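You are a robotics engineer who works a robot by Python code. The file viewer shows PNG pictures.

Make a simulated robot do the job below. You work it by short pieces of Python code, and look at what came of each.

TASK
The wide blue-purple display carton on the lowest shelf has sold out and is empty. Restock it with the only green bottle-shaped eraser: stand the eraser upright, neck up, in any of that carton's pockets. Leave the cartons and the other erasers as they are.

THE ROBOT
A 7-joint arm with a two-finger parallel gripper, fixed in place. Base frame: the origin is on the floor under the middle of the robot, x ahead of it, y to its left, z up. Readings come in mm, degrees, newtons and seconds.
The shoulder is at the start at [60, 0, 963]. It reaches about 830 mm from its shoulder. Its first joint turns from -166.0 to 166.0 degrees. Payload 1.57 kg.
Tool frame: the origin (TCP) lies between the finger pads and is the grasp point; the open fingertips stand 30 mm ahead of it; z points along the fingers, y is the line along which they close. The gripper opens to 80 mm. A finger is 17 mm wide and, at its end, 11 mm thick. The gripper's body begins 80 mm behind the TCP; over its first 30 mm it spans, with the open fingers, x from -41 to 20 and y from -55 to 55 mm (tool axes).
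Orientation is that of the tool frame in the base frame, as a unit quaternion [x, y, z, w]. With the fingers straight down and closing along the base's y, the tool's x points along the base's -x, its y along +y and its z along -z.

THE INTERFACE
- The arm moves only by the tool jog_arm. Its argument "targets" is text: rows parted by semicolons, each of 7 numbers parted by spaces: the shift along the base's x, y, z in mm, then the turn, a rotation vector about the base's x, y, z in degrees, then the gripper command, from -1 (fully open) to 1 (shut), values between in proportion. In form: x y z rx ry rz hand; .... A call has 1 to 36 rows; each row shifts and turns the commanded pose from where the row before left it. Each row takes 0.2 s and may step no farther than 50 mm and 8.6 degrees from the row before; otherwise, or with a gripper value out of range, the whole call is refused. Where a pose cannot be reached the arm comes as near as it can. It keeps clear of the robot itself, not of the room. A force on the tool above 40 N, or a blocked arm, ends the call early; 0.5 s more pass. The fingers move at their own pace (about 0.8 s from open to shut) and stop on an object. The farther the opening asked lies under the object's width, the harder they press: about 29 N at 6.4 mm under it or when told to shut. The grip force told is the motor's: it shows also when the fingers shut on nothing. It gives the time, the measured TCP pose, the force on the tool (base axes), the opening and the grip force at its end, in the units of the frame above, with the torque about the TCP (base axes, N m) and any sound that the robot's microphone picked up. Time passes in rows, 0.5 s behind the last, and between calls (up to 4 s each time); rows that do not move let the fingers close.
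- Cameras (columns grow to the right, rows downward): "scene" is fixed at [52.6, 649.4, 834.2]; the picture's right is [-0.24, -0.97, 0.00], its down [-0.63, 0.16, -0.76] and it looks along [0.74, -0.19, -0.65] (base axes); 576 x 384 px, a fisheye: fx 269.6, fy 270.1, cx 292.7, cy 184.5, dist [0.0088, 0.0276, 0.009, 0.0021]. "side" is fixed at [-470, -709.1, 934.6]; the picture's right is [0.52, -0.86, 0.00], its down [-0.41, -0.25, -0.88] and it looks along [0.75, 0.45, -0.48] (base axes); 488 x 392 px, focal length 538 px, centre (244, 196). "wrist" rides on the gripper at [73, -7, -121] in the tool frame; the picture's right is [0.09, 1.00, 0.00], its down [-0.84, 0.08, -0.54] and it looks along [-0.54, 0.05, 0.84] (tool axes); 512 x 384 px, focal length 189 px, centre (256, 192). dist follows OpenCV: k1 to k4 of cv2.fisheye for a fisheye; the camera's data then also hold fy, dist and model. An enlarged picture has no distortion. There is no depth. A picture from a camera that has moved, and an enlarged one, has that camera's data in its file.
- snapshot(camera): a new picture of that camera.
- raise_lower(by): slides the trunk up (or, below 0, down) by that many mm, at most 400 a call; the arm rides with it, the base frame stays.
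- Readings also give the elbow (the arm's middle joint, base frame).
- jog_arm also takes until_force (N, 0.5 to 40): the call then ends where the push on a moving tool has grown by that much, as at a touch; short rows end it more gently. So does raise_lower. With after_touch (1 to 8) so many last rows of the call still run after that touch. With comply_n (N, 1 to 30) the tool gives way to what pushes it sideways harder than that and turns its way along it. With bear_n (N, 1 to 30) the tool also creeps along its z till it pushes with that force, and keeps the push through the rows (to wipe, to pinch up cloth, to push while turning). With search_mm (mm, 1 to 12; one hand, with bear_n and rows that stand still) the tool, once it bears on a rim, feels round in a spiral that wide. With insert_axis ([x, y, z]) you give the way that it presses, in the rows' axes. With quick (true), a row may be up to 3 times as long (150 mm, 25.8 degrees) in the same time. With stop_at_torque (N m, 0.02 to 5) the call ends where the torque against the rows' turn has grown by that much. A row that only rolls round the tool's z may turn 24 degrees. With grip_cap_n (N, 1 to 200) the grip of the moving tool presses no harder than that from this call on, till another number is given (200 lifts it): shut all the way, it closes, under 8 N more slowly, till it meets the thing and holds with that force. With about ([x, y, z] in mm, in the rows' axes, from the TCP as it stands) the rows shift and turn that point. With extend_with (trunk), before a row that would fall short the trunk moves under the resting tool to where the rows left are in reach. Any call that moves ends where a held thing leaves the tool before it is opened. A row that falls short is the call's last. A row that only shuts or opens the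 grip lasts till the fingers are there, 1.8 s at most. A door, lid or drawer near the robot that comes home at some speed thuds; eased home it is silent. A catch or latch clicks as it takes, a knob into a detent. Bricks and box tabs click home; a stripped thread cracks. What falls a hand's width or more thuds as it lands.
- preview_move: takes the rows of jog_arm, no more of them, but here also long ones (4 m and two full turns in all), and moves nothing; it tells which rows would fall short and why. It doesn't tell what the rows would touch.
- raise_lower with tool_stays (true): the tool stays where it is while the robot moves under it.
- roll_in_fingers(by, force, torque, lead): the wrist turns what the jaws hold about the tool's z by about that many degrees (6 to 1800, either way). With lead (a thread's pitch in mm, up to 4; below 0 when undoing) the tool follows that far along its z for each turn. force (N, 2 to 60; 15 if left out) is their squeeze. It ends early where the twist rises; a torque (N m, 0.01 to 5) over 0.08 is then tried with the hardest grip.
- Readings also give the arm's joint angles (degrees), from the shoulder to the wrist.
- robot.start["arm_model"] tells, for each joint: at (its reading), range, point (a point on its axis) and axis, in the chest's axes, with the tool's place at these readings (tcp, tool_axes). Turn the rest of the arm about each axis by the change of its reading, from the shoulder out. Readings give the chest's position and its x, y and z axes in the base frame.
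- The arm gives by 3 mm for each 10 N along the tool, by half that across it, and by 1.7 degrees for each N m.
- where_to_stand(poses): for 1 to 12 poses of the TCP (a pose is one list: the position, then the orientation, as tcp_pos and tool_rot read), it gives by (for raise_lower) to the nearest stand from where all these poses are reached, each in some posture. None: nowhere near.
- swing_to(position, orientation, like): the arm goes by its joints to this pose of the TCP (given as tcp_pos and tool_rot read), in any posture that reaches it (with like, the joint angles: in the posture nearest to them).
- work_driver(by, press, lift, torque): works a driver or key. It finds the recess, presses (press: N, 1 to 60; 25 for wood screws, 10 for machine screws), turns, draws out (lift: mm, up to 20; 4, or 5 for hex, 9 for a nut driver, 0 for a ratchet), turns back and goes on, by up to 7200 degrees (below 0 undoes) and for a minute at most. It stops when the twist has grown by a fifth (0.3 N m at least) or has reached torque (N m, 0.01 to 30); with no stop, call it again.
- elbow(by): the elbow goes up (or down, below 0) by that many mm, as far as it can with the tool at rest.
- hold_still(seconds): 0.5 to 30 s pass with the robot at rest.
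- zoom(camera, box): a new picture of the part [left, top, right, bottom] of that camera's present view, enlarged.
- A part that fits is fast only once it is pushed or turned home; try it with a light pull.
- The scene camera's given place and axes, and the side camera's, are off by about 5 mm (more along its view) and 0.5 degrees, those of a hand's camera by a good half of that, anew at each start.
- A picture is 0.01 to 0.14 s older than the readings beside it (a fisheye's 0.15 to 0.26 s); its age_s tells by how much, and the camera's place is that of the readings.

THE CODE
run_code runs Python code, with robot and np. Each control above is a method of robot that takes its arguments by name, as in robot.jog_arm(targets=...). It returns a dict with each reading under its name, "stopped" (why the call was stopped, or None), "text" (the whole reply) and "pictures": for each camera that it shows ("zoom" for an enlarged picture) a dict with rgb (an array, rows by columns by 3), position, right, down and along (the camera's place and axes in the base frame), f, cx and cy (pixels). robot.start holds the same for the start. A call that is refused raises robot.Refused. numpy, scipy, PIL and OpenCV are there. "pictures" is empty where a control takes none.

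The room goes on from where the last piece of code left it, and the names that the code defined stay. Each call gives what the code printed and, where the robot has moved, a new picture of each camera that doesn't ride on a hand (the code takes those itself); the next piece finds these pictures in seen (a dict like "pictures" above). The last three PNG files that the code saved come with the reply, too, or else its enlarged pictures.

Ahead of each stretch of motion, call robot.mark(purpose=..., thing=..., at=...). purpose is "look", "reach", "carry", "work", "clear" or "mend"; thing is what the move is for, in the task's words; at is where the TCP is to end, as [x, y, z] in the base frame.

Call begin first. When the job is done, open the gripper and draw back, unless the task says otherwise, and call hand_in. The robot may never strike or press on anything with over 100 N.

Request:
begin()

```text
The code runs in /workdir/runs/start0.
time: 0.0
tcp_pos: [285.8, -218.4, 538.3]
tool_rot: [0.0, 1.0, -0.001, 0.001]
ft_force: [0.5, 0.6, -0.4]
ft_torque: [-0.03, 0.04, 0.0]
gripper_width: 80.0
gripper_force: 0.1
joint angles: [31.8, -0.2, 12.3, 115.5, 0.0, -115.2, -44.1]
elbow: [81.3, -21.3, 663.0]
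trunk travel left (down, up): [-338.0, 652.0]
chest position: [1.2, 0.8, 963.7]
chest axes: [[1.0, 0.0002, 0.0], [-0.0002, 1.0, 0.0], [0.0, 0.0, 1.0]]
at 0 s; pictures: scene, side
```

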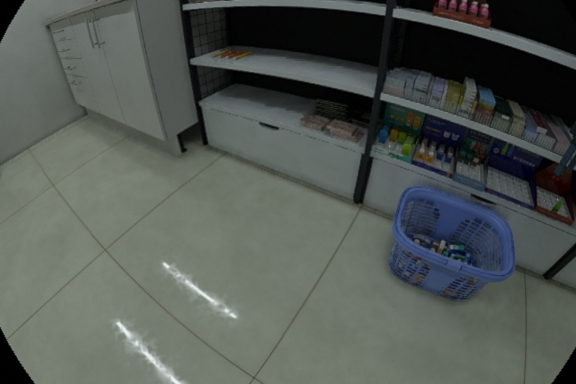

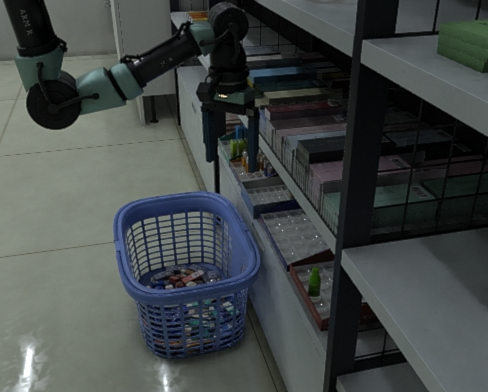

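```python
from PIL import Image
import cv2
print(robot.start.keys())
print(robot.start['arm_model'])
def sv(p,name):
    Image.fromarray(p['rgb']).save(name)
def info(p): return {k:v for k,v in p.items() if k!='rgb'}
z1=robot.zoom(camera='side',box=[220,160,380,340])['pictures']['zoom']; sv(z1,'z1.png'); print(info(z1),z1['rgb'].shape)
z2=robot.zoom(camera='scene',box=[440,110,576,240])['pictures']['zoom']; sv(z2,'z2.png'); print(info(z2),z2['rgb'].shape)
w0=robot.snapshot(camera='wrist')['pictures']['wrist']; 
Image.fromarray(w0['rgb']).resize((1024,768),Image.LANCZOS).save('w0.png'); print(info(w0))
```

```text
dict_keys(['stopped', 'text', 'time', 'tcp_pos', 'tool_rot', 'ft_force', 'ft_torque', 'gripper_width', 'gripper_force', 'joint angles', 'elbow', 'trunk travel left (down, up)', 'chest position', 'chest axes', 'pictures', 'arm_model'])
{'at': [31.79, -0.16, 12.34, 115.54, 0.03, -115.17, -44.13], 'range': [[-164.0, 164.0], [-66.0, 124.0], [-147.0, 147.0], [2.0, 147.0], [-164.0, 164.0], [-115.0, 115.0], [-172.0, 172.0]], 'point': [[60.0, 0.0, 90.0], [60.0, 0.0, 0.0], [59.8, 0.1, -90.0], [81.0, -20.6, -300.1], [152.5, -90.0, -286.3], [284.9, -218.3, -198.8], [285.1, -218.5, -268.8]], 'axis': [[0.0, 0.0, -1.0], [-0.5268, -0.85, 0.0], [-0.0024, 0.0015, -1.0], [-0.6963, -0.7178, 0.0006], [0.6487, -0.6289, 0.4286], [-0.6961, -0.7179, 0.0002], [0.0026, -0.0027, -1.0]], 'slides': [False, False, False, False, False, False, False], 'tcp': [285.5, -218.9, -423.8], 'tool_axes': [[-1.0, -0.0003, -0.0026], [-0.0003, 1.0, -0.0027], [0.0026, -0.0027, -1.0]]}
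{'position': array([-470. , -709.1,  934.6]), 'right': array([ 0.5165, -0.8563,  0.    ]), 'down': array([-0.4079, -0.2461, -0.8792]), 'along': array([ 0.7528,  0.4541, -0.4764]), 'f': 1172.7, 'cx': 122.0, 'cy': 78.4, 'age_s': 0.048} (392, 488, 3)
{'position': array([ 52.6, 649.4, 834.2]), 'right': array([-0.2437, -0.9698,  0.    ]), 'down': array([-0.6298,  0.1583, -0.7605]), 'along': array([ 0.7375, -0.1853, -0.6494]), 'f': 570.8, 'cx': -345.2, 'cy': 319.9, 'age_s': 0.181} (576, 576, 3)
{'position': array([ 212.8, -225.2,  659.9]), 'right': array([-0.093 ,  0.9957, -0.0019]), 'down': array([0.8354, 0.0791, 0.5441]), 'along': array([ 0.5419,  0.0491, -0.8391]), 'f': 189.2, 'cx': 256.0, 'cy': 192.0, 'age_s': 0.046}
at 0 s; pictures: z1.png, z2.png, w0.png
```

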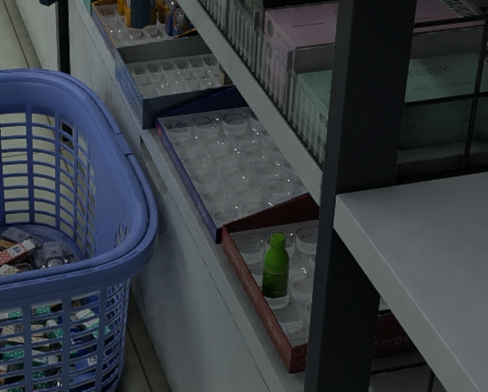

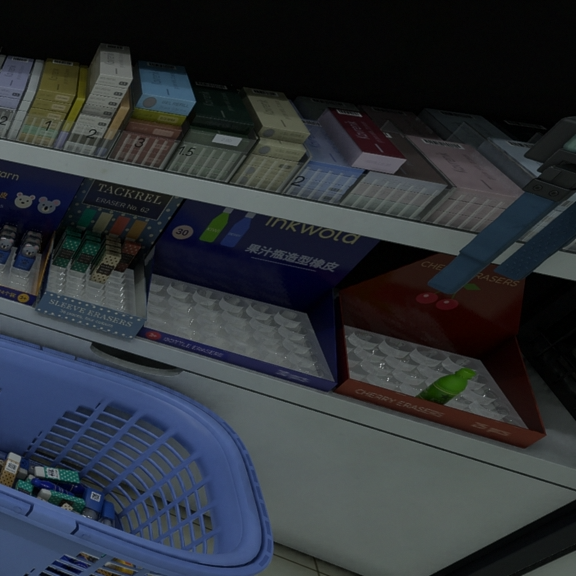

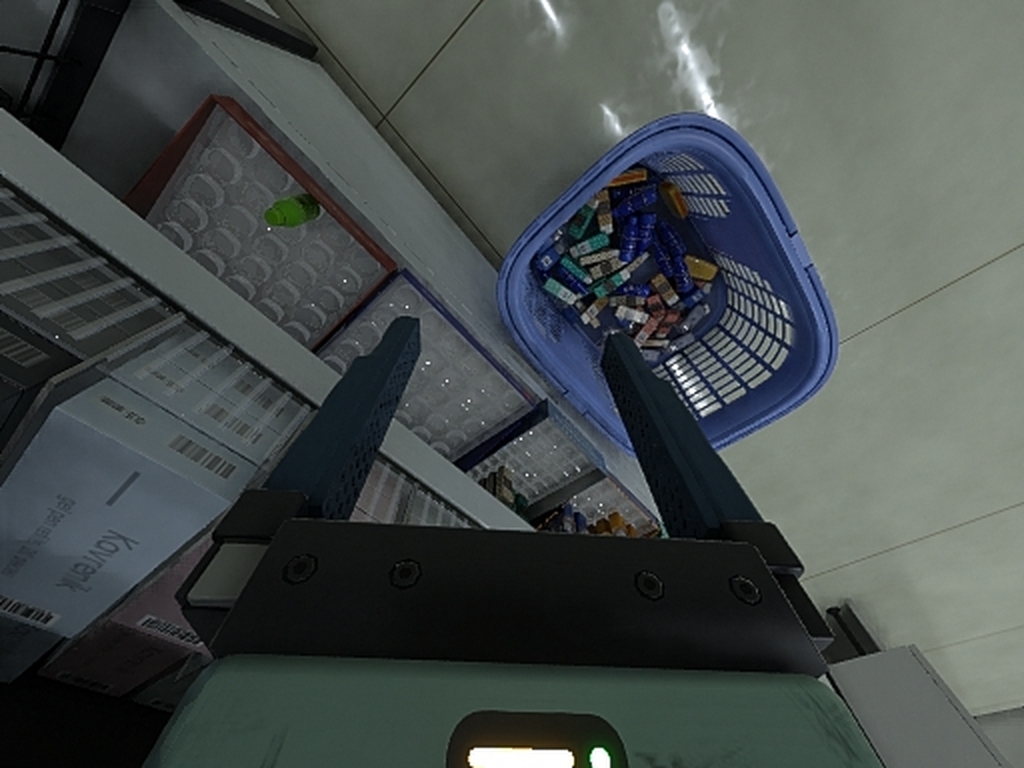

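```python
def Z(cam,box,name,scale=2,gain=1.0):
    p=robot.zoom(camera=cam,box=box)['pictures']['zoom']
    im=np.clip(255*(p['rgb']/255.)**(1/gain),0,255).astype(np.uint8)
    Image.fromarray(im).resize((im.shape[1]*scale,im.shape[0]*scale),Image.LANCZOS).save(name)
    print(name,p['rgb'].shape,p['f'],p['cx'],p['cy'])
    return p
za=Z('scene',[365,95,465,185],'za.png',2,1.5)
zb=Z('side',[275,245,355,335],'zb.png',2,1.5)
zc=Z('wrist',[55,35,215,185],'zc.png',2,1.3)
```

```text
za.png (576, 576, 3) 1175.9 -323.0 519.5
zb.png (392, 488, 3) 2345.5 -65.2 -213.4
zc.png (384, 512, 3) 484.2 565.8 401.9
at 0 s; pictures: za.png, zb.png, zc.png
```

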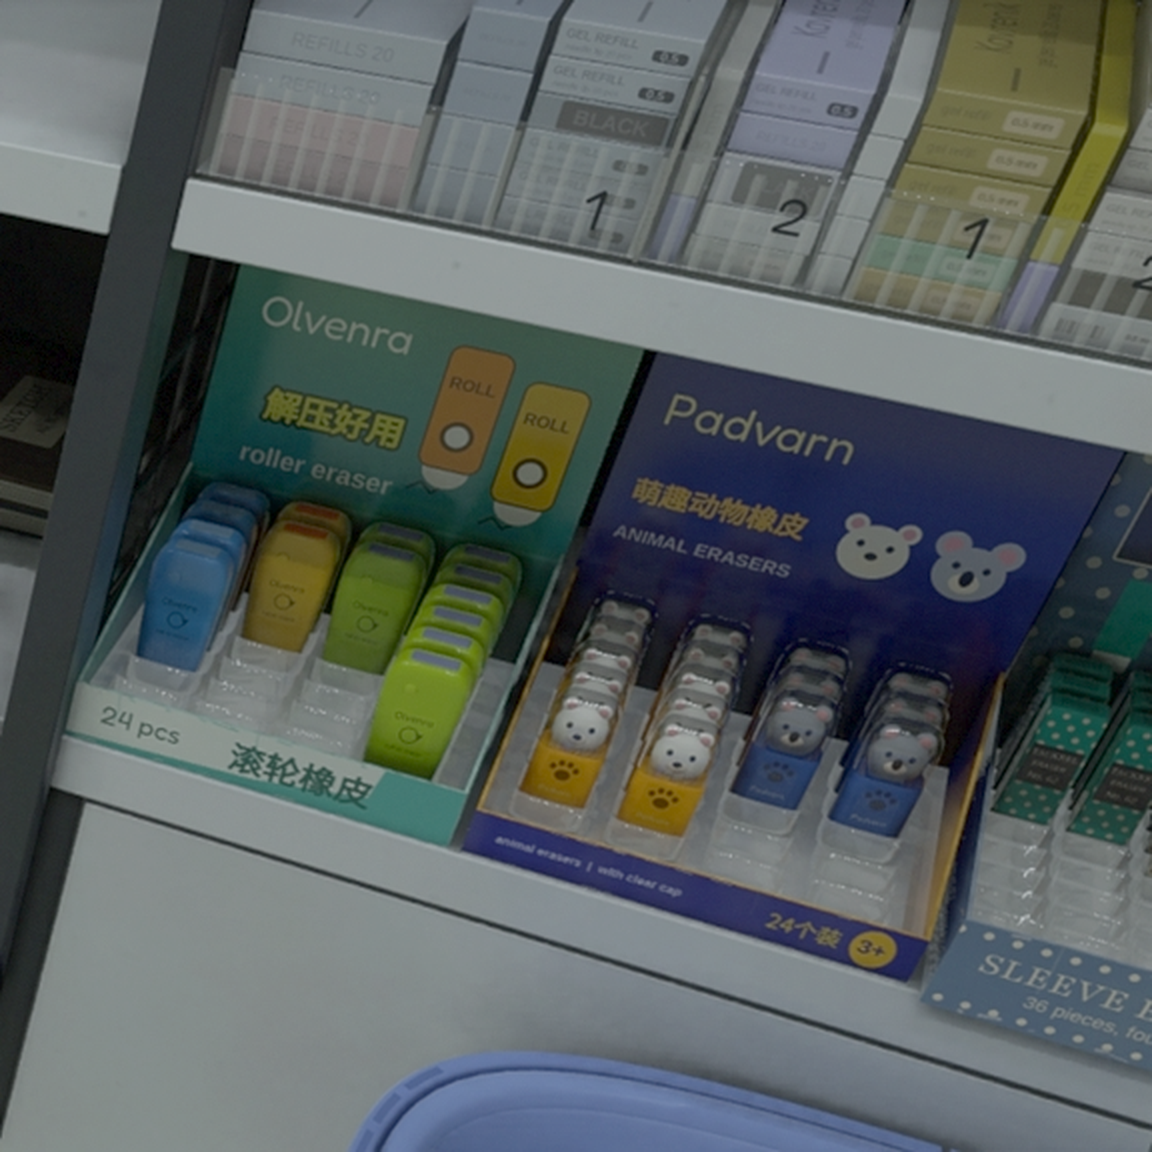

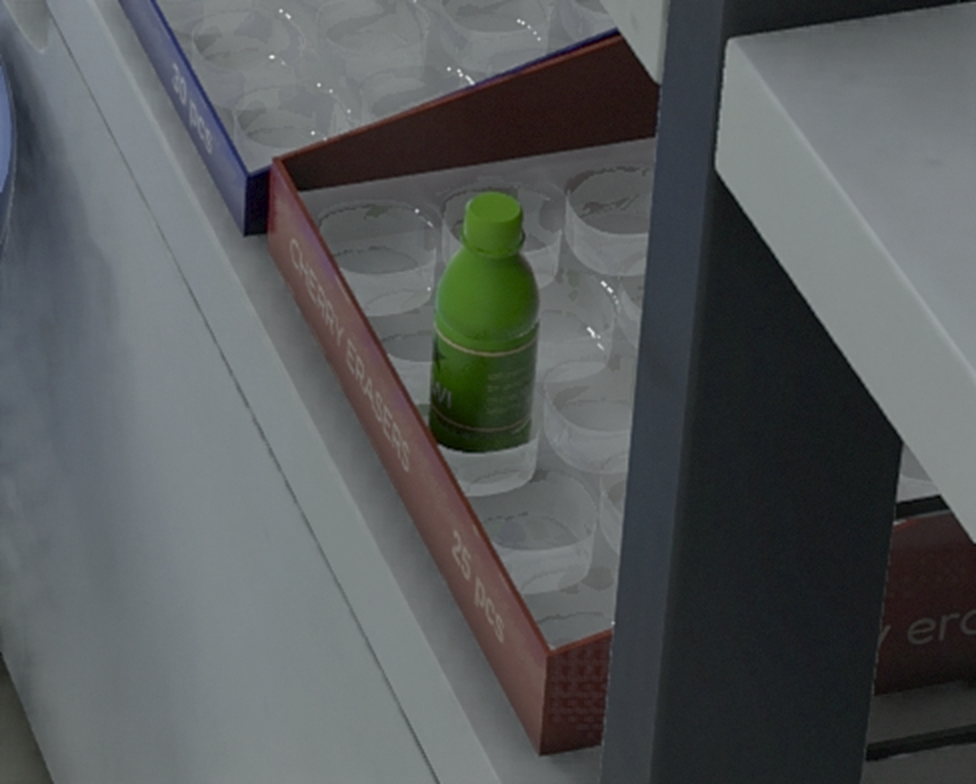

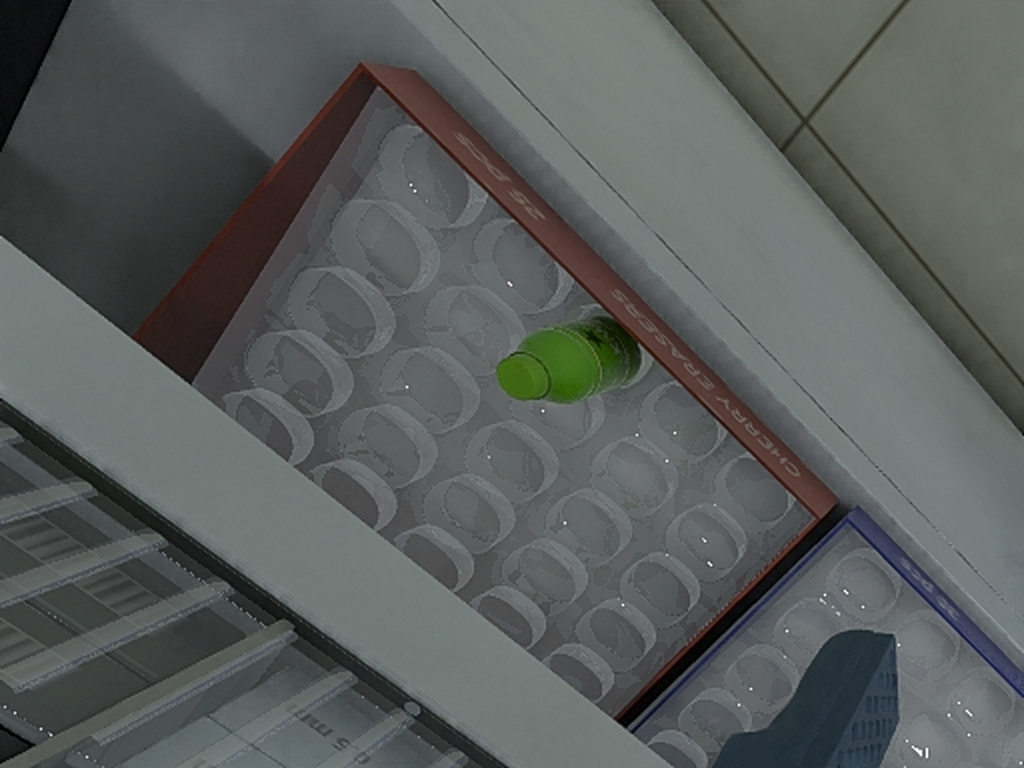

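```python
zd=Z('scene',[525,175,576,230],'zd.png',2,1.6)
ze=Z('scene',[480,155,542,217],'ze.png',2,1.6)
zf=Z('side',[250,195,340,275],'zf.png',2,1.5)
```

```text
zd.png (576, 576, 3) 1240.9 -1389.3 162.7
ze.png (576, 576, 3) 1310.8 -1075.3 277.6
zf.png (392, 488, 3) 2638.7 -5.9 4.9
at 0 s; pictures: zd.png, ze.png, zf.png
```

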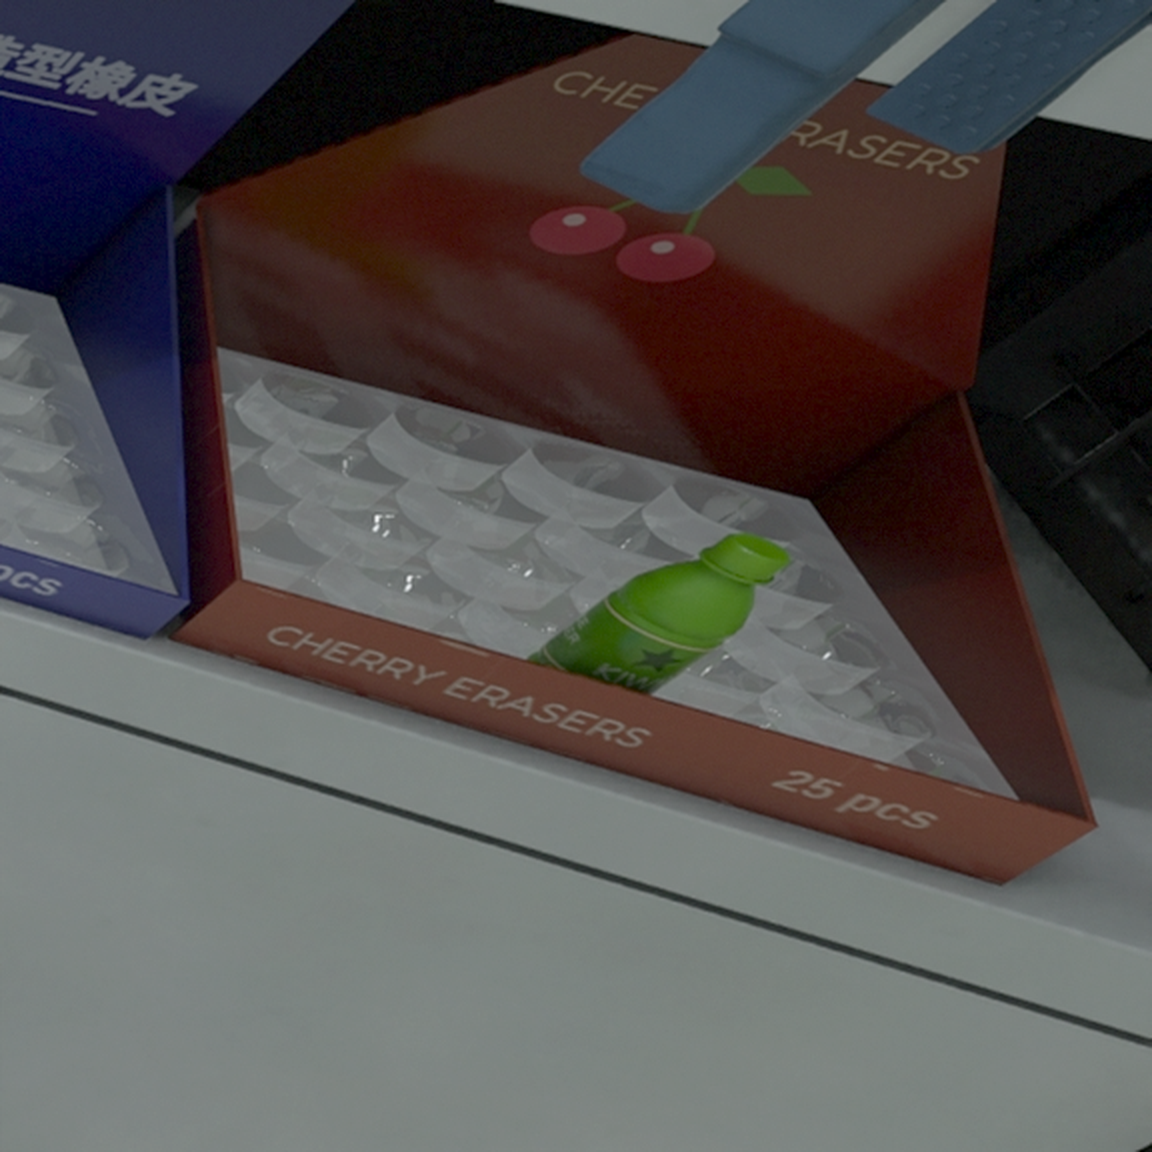

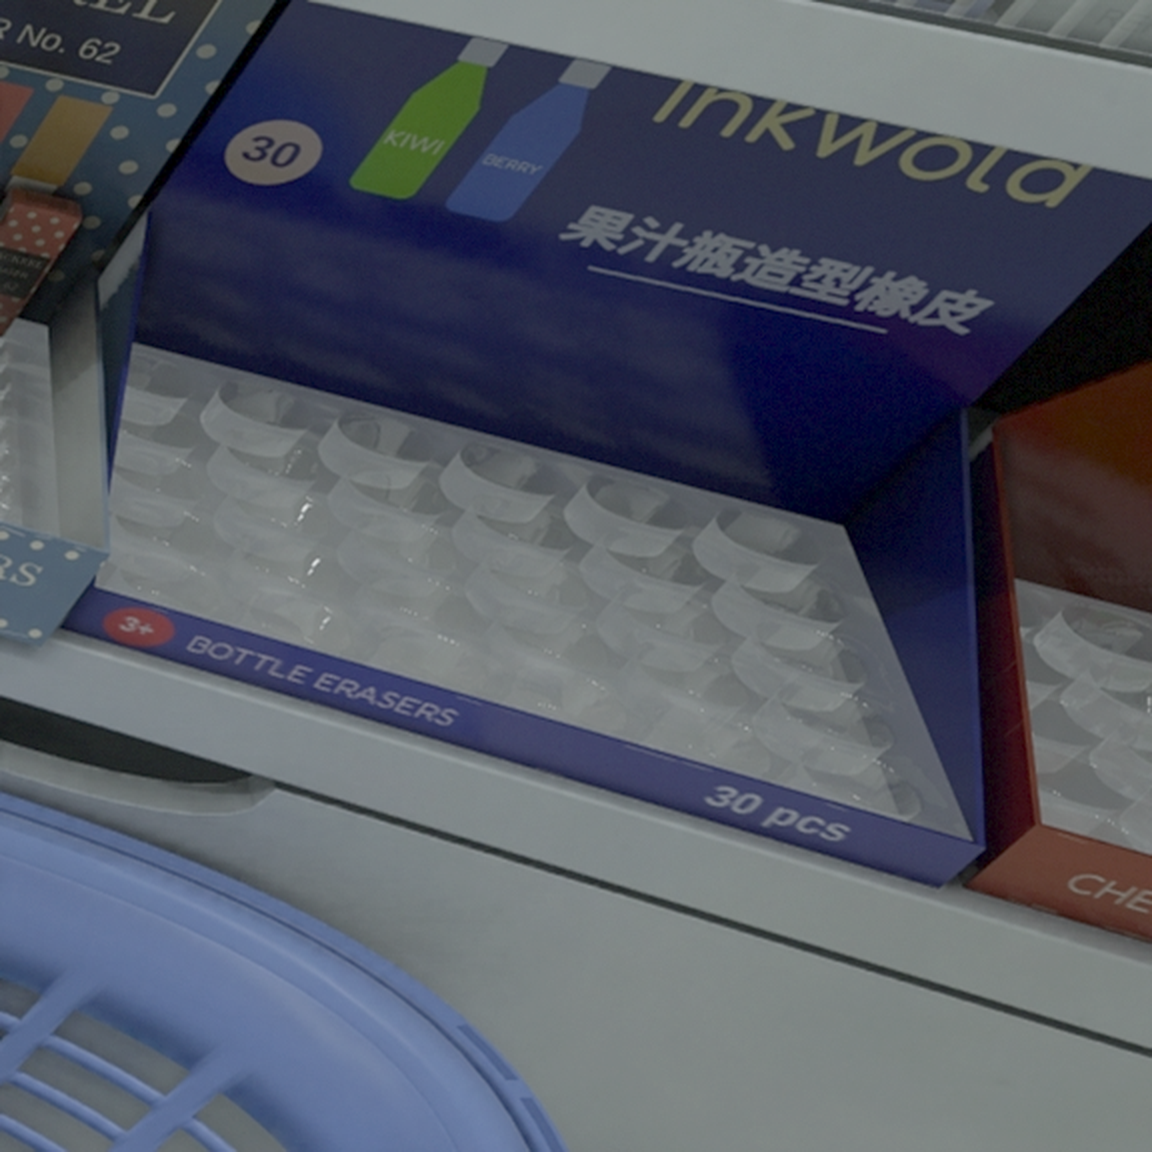

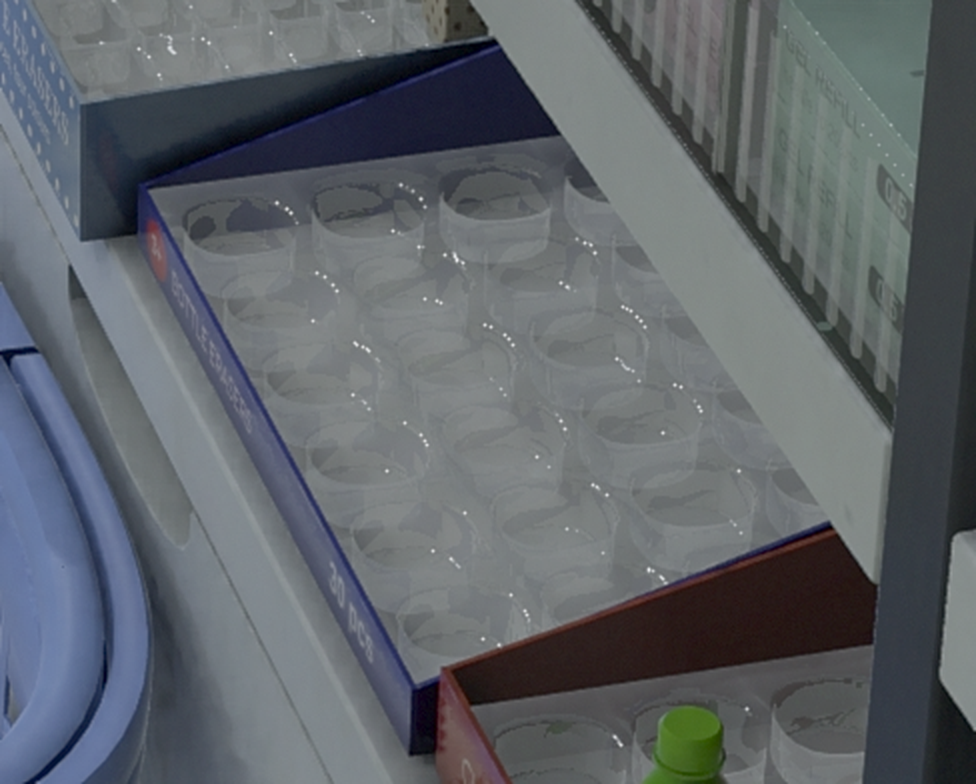

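```python
np.set_printoptions(precision=2,suppress=True,linewidth=150)
def ray(p,u,v,s=2):
    u=u/s; v=v/s
    d=np.array(p['along'])+np.array(p['right'])*(u-p['cx'])/p['f']+np.array(p['down'])*(v-p['cy'])/p['f']
    return np.array(p['position'],float), d/np.linalg.norm(d)
def tri(*rs):
    A=np.zeros((3,3));b=np.zeros(3)
    for o,d in rs:
        M=np.eye(3)-np.outer(d,d);A+=M;b+=M@o
    x=np.linalg.solve(A,b)
    return x,np.array([np.linalg.norm(np.cross(x-o,d)) for o,d in rs])
def atz(r,z):
    o,d=r; return o+d*(z-o[2])/d[2]
def proj(p,X,s=2):
    q=np.array(X)-p['position']; 
    return np.array([p['cx']+p['f']*(q@p['right'])/(q@p['along']),p['cy']+p['f']*(q@p['down'])/(q@p['along'])]).T*s
pts={
'cap':[(zb,493,208),(zc,519,377),(zd,760,548)],
'redFR_top':[(zb,551,655),(zc,362,65),(zd,1097,825)],
'redFR_bot':[(zb,540,755),(zc,415,70),(zd,1002,884)],
'redFL_top':[(zb,275,158),(zc,819,518),(zd,238,580)],
'redFL_bot':[(zb,268,236),(zc,838,500),(zd,172,638)],
'bluFR_top':[(zb,248,177),(zc,846,517),(zd,188,600)],
'bluFR_bot':[(zb,245,236),(zc,858,507),(zd,145,639)],
'bluFL_top':[(zf,141,185),(ze,95,587)],
}
P={}
for k,v in pts.items():
    rs=[ray(*a) for a in v]
    P[k],e=tri(*rs); print(k,P[k],e, [tri(rs[i],rs[j])[0] for i in range(len(rs)) for j in range(i)])
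```

```text
cap [ 280.79 -405.77  347.73] [3.27 1.99 1.89] [array([ 281.95, -405.66,  347.9 ]), array([ 280.85, -407.17,  348.22]), array([ 279.35, -403.42,  348.02])]
redFR_top [ 206.95 -454.93  304.05] [3.3  1.5  2.28] [array([ 208.1 , -454.83,  304.73]), array([ 206.95, -455.96,  304.46]), array([ 205.78, -454.1 ,  303.03])]
redFR_bot [ 206.54 -454.79  278.52] [3.1  1.39 1.96] [array([ 207.35, -454.75,  279.39]), array([ 206.78, -455.68,  278.76]), array([ 205.43, -454.06,  277.53])]
redFL_top [ 328.79 -332.48  304.85] [2.96 2.13 1.86] [array([ 330.38, -332.27,  304.29]), array([ 328.74, -334.21,  305.08]), array([ 327.19, -330.02,  305.8 ])]
redFL_bot [ 328.84 -331.29  281.34] [3.76 1.93 2.61] [array([ 330.13, -331.25,  281.96]), array([ 328.95, -332.81,  281.5 ]), array([ 327.25, -329.44,  281.13])]
bluFR_top [ 330.58 -325.05  295.9 ] [2.87 2.23 1.53] [array([ 332.03, -324.82,  295.2 ]), array([ 330.69, -326.82,  296.09]), array([ 328.97, -322.48,  297.1 ])]
bluFR_bot [ 330.93 -324.79  279.1 ] [2.8  2.39 2.06] [array([ 333.1 , -324.41,  277.72]), array([ 330.59, -326.75,  279.31]), array([ 329.27, -322.  ,  280.68])]
bluFL_top [ 478.75 -178.76  297.31] [1.1 1.1] [array([ 478.75, -178.76,  297.31])]
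at 0 s; pictures: none, as the robot has not moved
```

```python
def plane(p,a,b,s=2):
    o,d1=ray(p,*a,s);_,d2=ray(p,*b,s); n=np.cross(d1,d2); n/=np.linalg.norm(n); return n,n@o
U=np.array([1,1,0])/2**.5; N=np.array([1,-1,0])/2**.5; ZZ=np.array([0,0,1.])
def unz(X): X=np.array(X); return np.array([X@U,X@N,X[2]])
def line(pls,u):
    A=np.array([p[0] for p in pls]+[U]); b=np.array([p[1] for p in pls]+[u])
    x=np.linalg.lstsq(A,b,rcond=None)[0]; return unz(x),A@x-b
low=[plane(zc,(0,237),(690,768)),plane(zf,(472,0),(872,580)),plane(ze,(305,0),(1152,180))]
top=[plane(zc,(0,392),(495,768)),plane(zf,(574,0),(890,432)),plane(ze,(835,0),(1152,66))]
for u in(-150,0,150): print(line(low,u),line(top,u))
for k in P: print(k,unz(P[k]))
print('tcp',unz(robot.start['tcp_pos']))
zg=Z('side',[100,170,290,370],'zg.png',2,1.3)
zh=Z('scene',[380,170,530,310],'zh.png',2,1.3)
zi=Z('wrist',[230,45,440,235],'zi.png',2,1.3)
```

```text
(array([-150.02,  449.1 ,  490.37]), array([ 1.01,  0.85,  0.18, -0.02])) (array([-149.96,  450.92,  512.92]), array([1.93, 1.44, 0.57, 0.04]))
(array([ -0.06, 446.02, 492.59]), array([ 2.77,  2.35,  0.5 , -0.06])) (array([  0.  , 449.5 , 516.91]), array([0.17, 0.13, 0.05, 0.  ]))
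(array([149.91, 442.94, 494.81]), array([ 4.53,  3.84,  0.82, -0.09])) (array([149.97, 448.08, 520.89]), array([-1.6 , -1.19, -0.47, -0.03]))
cap [-88.37 485.48 347.73]
redFR_top [-175.35  468.03  304.05]
redFR_bot [-175.54  467.63  278.52]
redFL_top [ -2.61 467.59 304.85]
redFL_bot [ -1.74 466.78 281.34]
bluFR_top [  3.91 463.6  295.9 ]
bluFR_bot [  4.34 463.66 279.1 ]
bluFL_top [212.12 464.93 297.31]
tcp [ 47.66 356.52 538.3 ]
zg.png (392, 488, 3) 1055.5 340.0 51.0
zh.png (576, 576, 3) 625.7 -210.0 102.5
zi.png (384, 512, 3) 382.3 96.3 297.1
at 0 s; pictures: zg.png, zh.png, zi.png
```

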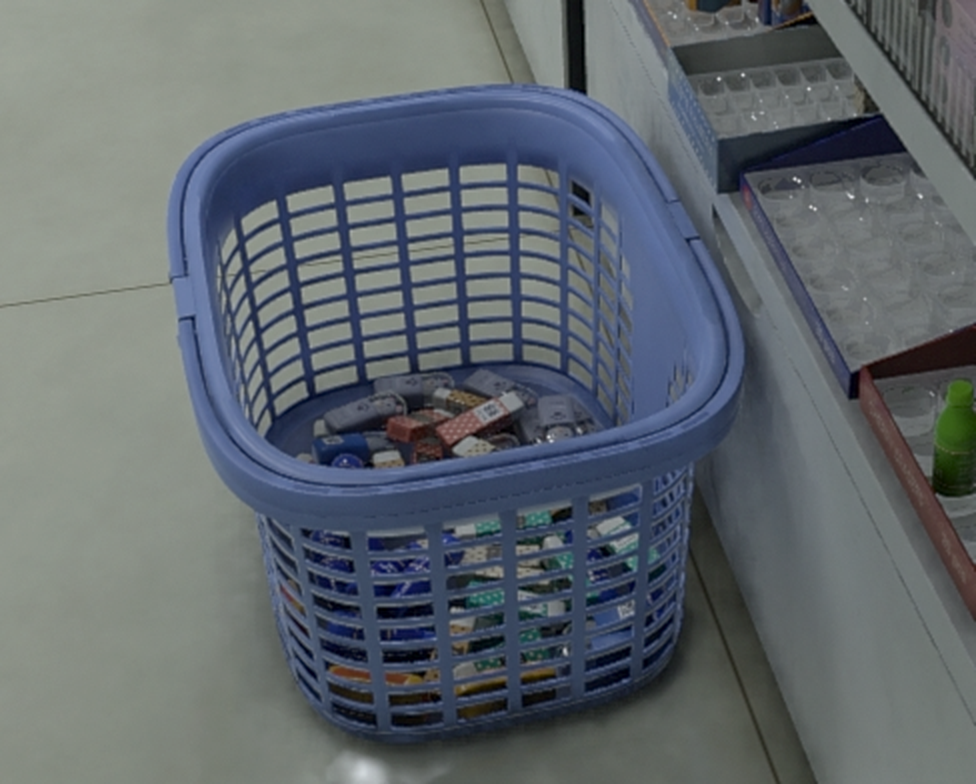

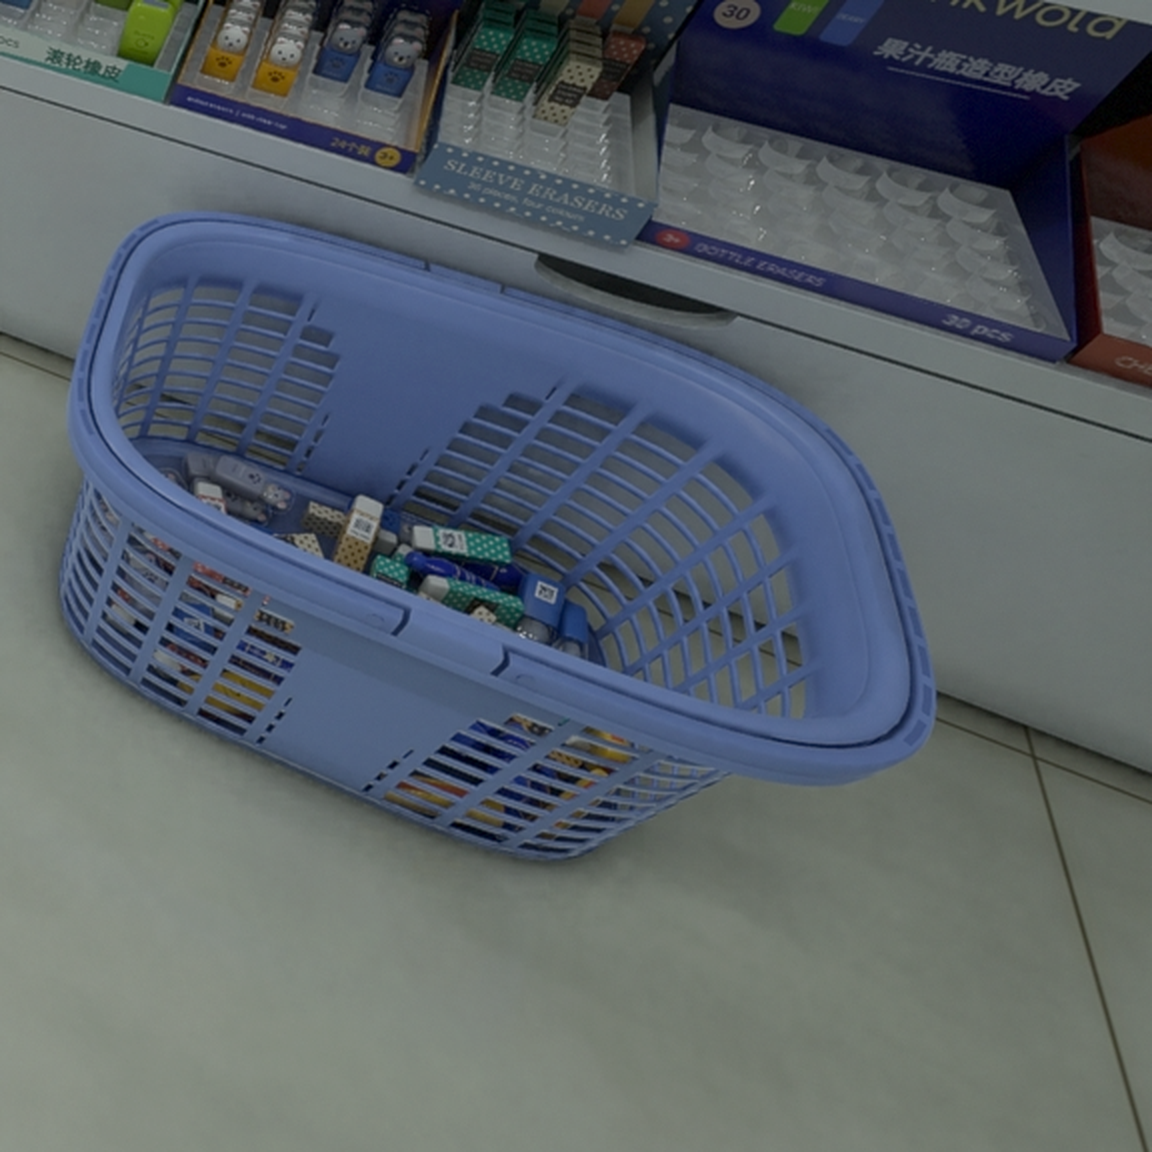

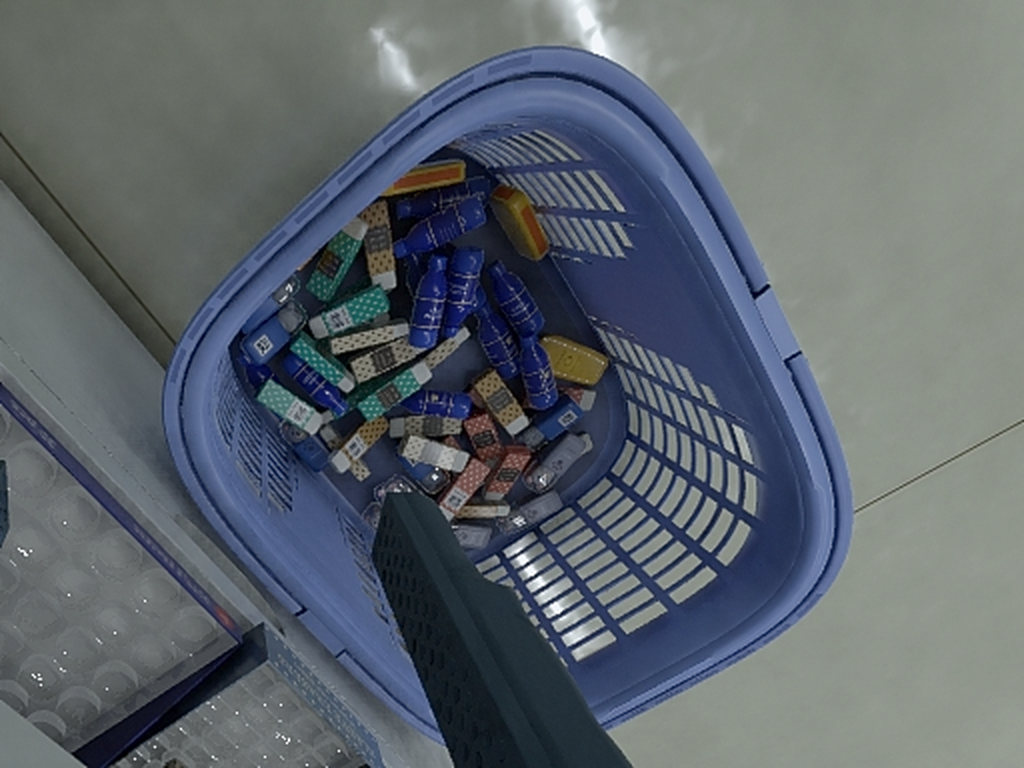

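```python
zj=Z('wrist',[175,128,260,192],'zj.png',2,1.3)
zk=Z('wrist',[110,75,195,139],'zk.png',2,1.3)
zl=Z('wrist',[205,165,290,229],'zl.png',2,1.3)
print(unz(tri(ray(zg,187,277),ray(zh,408,610),ray(zi,785,361))[0]),unz(tri(ray(zg,686,239),ray(zh,502,293),ray(zi,303,611))[0]))
```

```text
zj.png (384, 512, 3) 1134.9 487.0 384.0
zk.png (384, 512, 3) 1134.9 877.0 702.0
zl.png (384, 512, 3) 1134.9 307.0 162.0
[301.03 133.86 221.22] [266.39 442.89 222.  ]
at 0 s; pictures: zj.png, zk.png, zl.png
```

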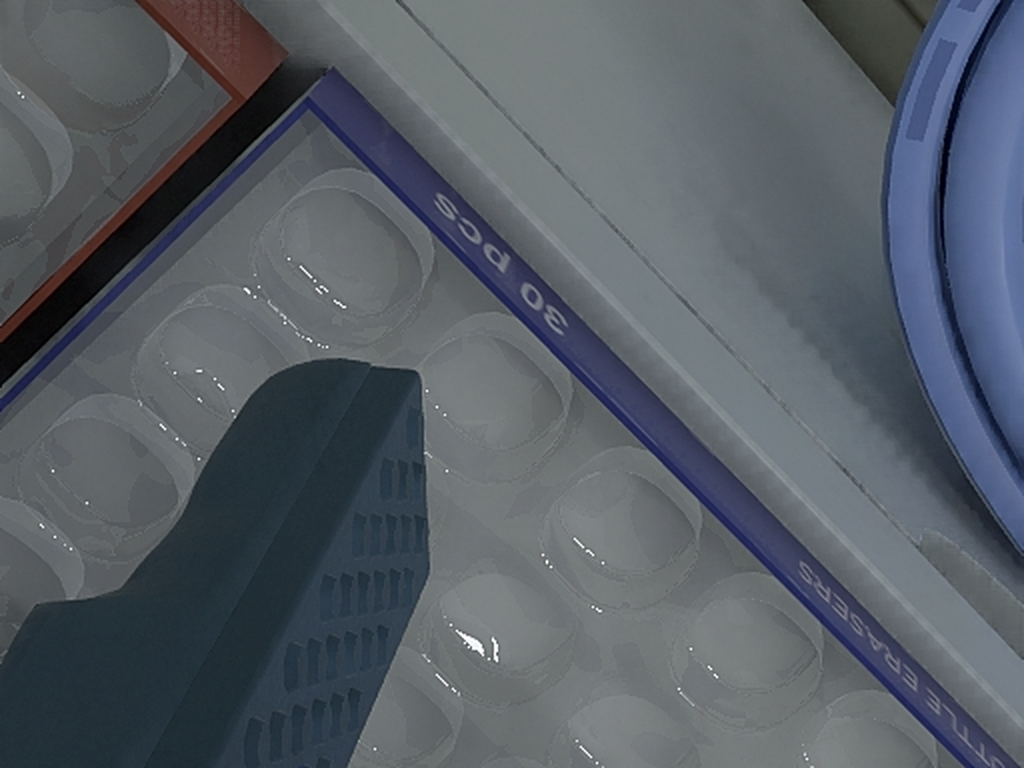

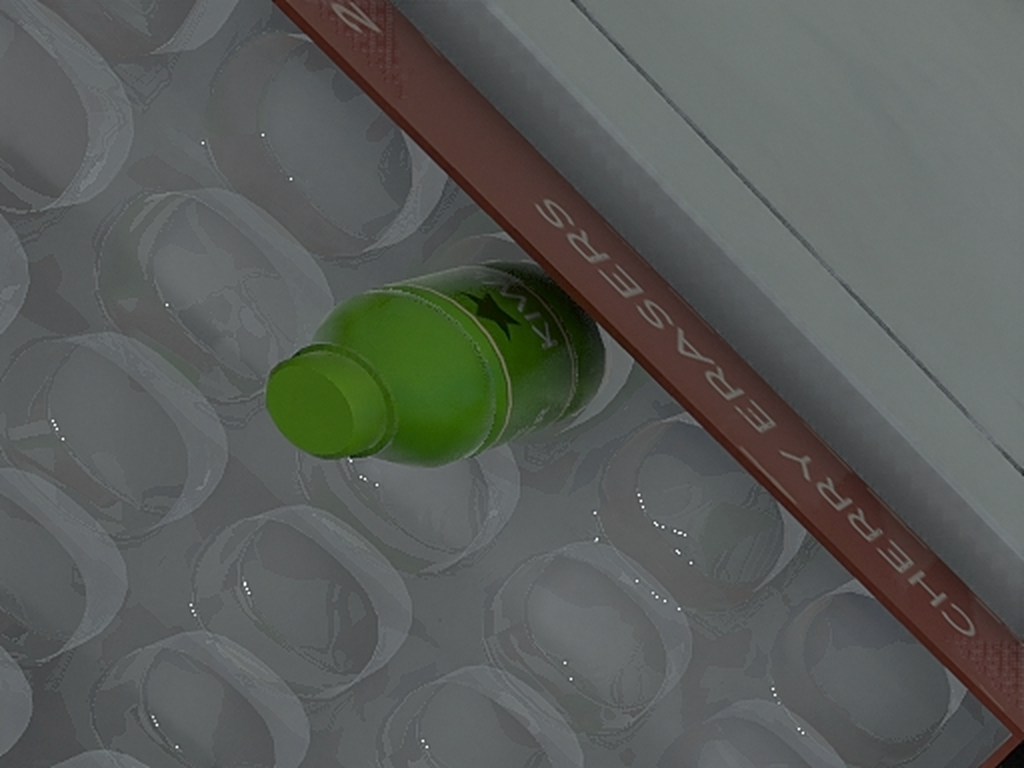

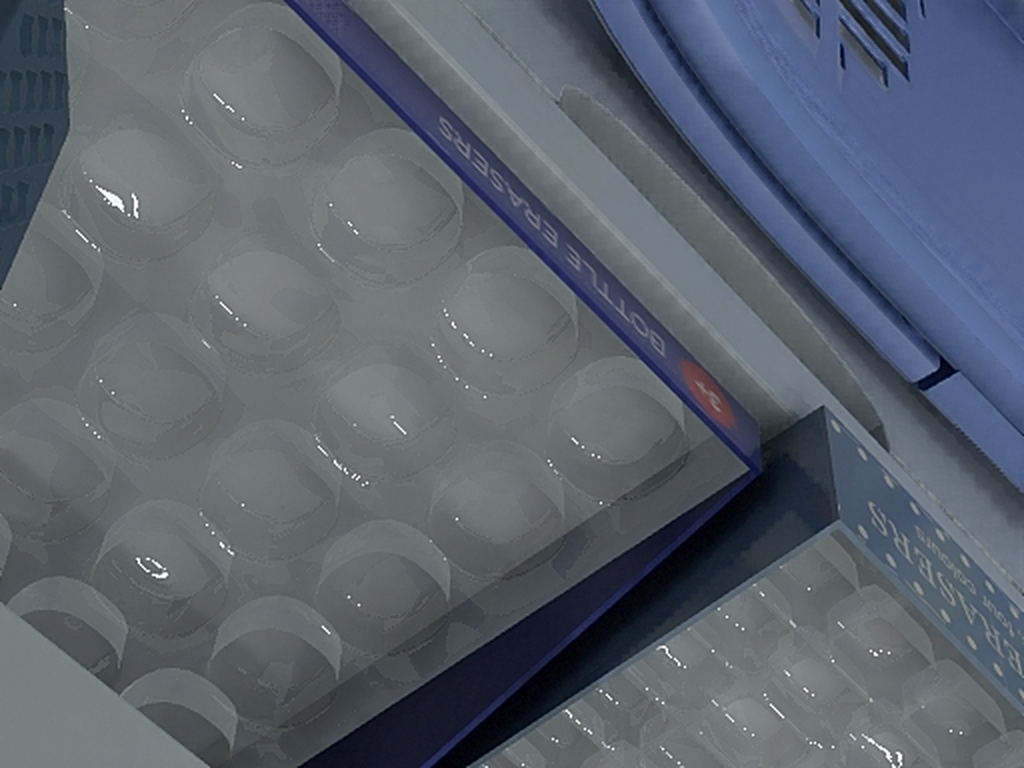

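```python
from scipy.spatial.transform import Rotation as R, Slerp
def W(u,n,z): return U*u+N*n+ZZ*z
def rect(p,z,u0,u1,n0,n1,name=None,k=10,grid=10,lohi=None):
    # image: columns -> decreasing u, rows -> decreasing n
    us=u1-(np.arange(int((u1-u0)*k))+.5)/k; ns=n1-(np.arange(int((n1-n0)*k))+.5)/k
    uu,nn=np.meshgrid(us,ns)
    X=uu.reshape(-1,1)*U+nn.reshape(-1,1)*N+ZZ*z
    uv=(proj(p,X,1)-.5).astype(np.float32)
    im=cv2.remap(p['rgb'],uv[:,0].reshape(uu.shape),uv[:,1].reshape(uu.shape),cv2.INTER_CUBIC).astype(float)
    lo,hi=lohi if lohi else np.percentile(im[im>0],[15,99.5])
    im=np.clip((im-lo)/(hi-lo)*255,0,255).astype(np.uint8).copy()
    for u in range(int(np.ceil(u0/grid))*grid,int(u1)+1,grid):
        cv2.putText(im,str(u),(int((u1-u)*k),12),0,.4,(255,255,0))
        for n in range(int(np.ceil(n0/grid))*grid,int(n1)+1,grid):
            cv2.drawMarker(im,(int((u1-u)*k),int((n1-n)*k)),(255,255,0),0,5)
            cv2.putText(im,str(n),(0,int((n1-n)*k)),0,.4,(255,255,0))
    if name: Image.fromarray(im).save(name)
    return im
rect(zj,295,-5,115,455,530,'r1.png'); rect(zk,348,-120,-55,455,515,'r2.png',lohi=(0,130))
def Rt(pitch):
    a=np.radians(pitch); z=N*np.cos(a)-ZZ*np.sin(a); y=U; x=np.cross(y,z)
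    return R.from_matrix(np.c_[x,y,z])
Rg=Rt(35); zt=Rg.as_matrix()[:,2]; print(Rg.as_matrix())
G=W(-88.4,485,317)-zt*17; PRE=G-zt*65
Pl=W(58,483,317)-zt*17
print(robot.where_to_stand(poses=[list(x)+list(Rg.as_quat()) for x in (PRE,G,G+ZZ*50,Pl,Pl+ZZ*50)])['text'])
st=robot.start
def rows_of(poses,st):
    p=np.array(st['tcp_pos'],float); r=R.from_quat(st['tool_rot']); out=[]
    for q,rr,g in poses:
        out.append(' '.join('%.3f'%x for x in [*(q-p),*(rr*r.inv()).as_rotvec(degrees=True),g])); p=q;r=rr
    return '; '.join(out)
def path(st,p1,r1,g0,g1,n):
    p0=np.array(st['tcp_pos'],float); sl=Slerp([0,1],R.concatenate([R.from_quat(st['tool_rot']),r1]))
    ts=np.arange(1,n+1)/n; ss=ts*ts*(3-2*ts)
    return [(p0+(p1-p0)*s,sl(min(s,1)),g0+(g1-g0)*s) for s in ss]
ps=path(st,PRE,Rg,-1,-0.15,16)
print(robot.preview_move(targets=rows_of(ps+[(G,Rg,0),(G+50*ZZ,Rg,0),(Pl+50*ZZ,Rg,0),(Pl,Rg,0)],st))['text'])
# bottle profile heights
for nm,uv in dict(ring=(492,238),bandtop=(487,318),bandlow=(481,405)).items():
    print(nm,unz(tri(ray(zb,*uv),(P['cap'],ZZ))[0]))
print(unz(tri(ray(zb,493,208),(P['cap'],ZZ))[0]))
zm=Z('side',[150,0,300,180],'zm.png',2,1.8)
```

```text
[[-0.41  0.71  0.58]
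 [ 0.41  0.71 -0.58]
 [-0.82 -0.   -0.57]]
by: -100.0
every row is in reach
ring [-88.89 486.68 342.86]
bandtop [-88.94 486.79 321.99]
bandlow [-88.97 486.87 298.81]
[-88.83 486.55 350.55]
zm.png (392, 488, 3) 1172.7 285.4 426.8
at 0 s; pictures: scene, side, r1.png, r2.png, zm.png
```

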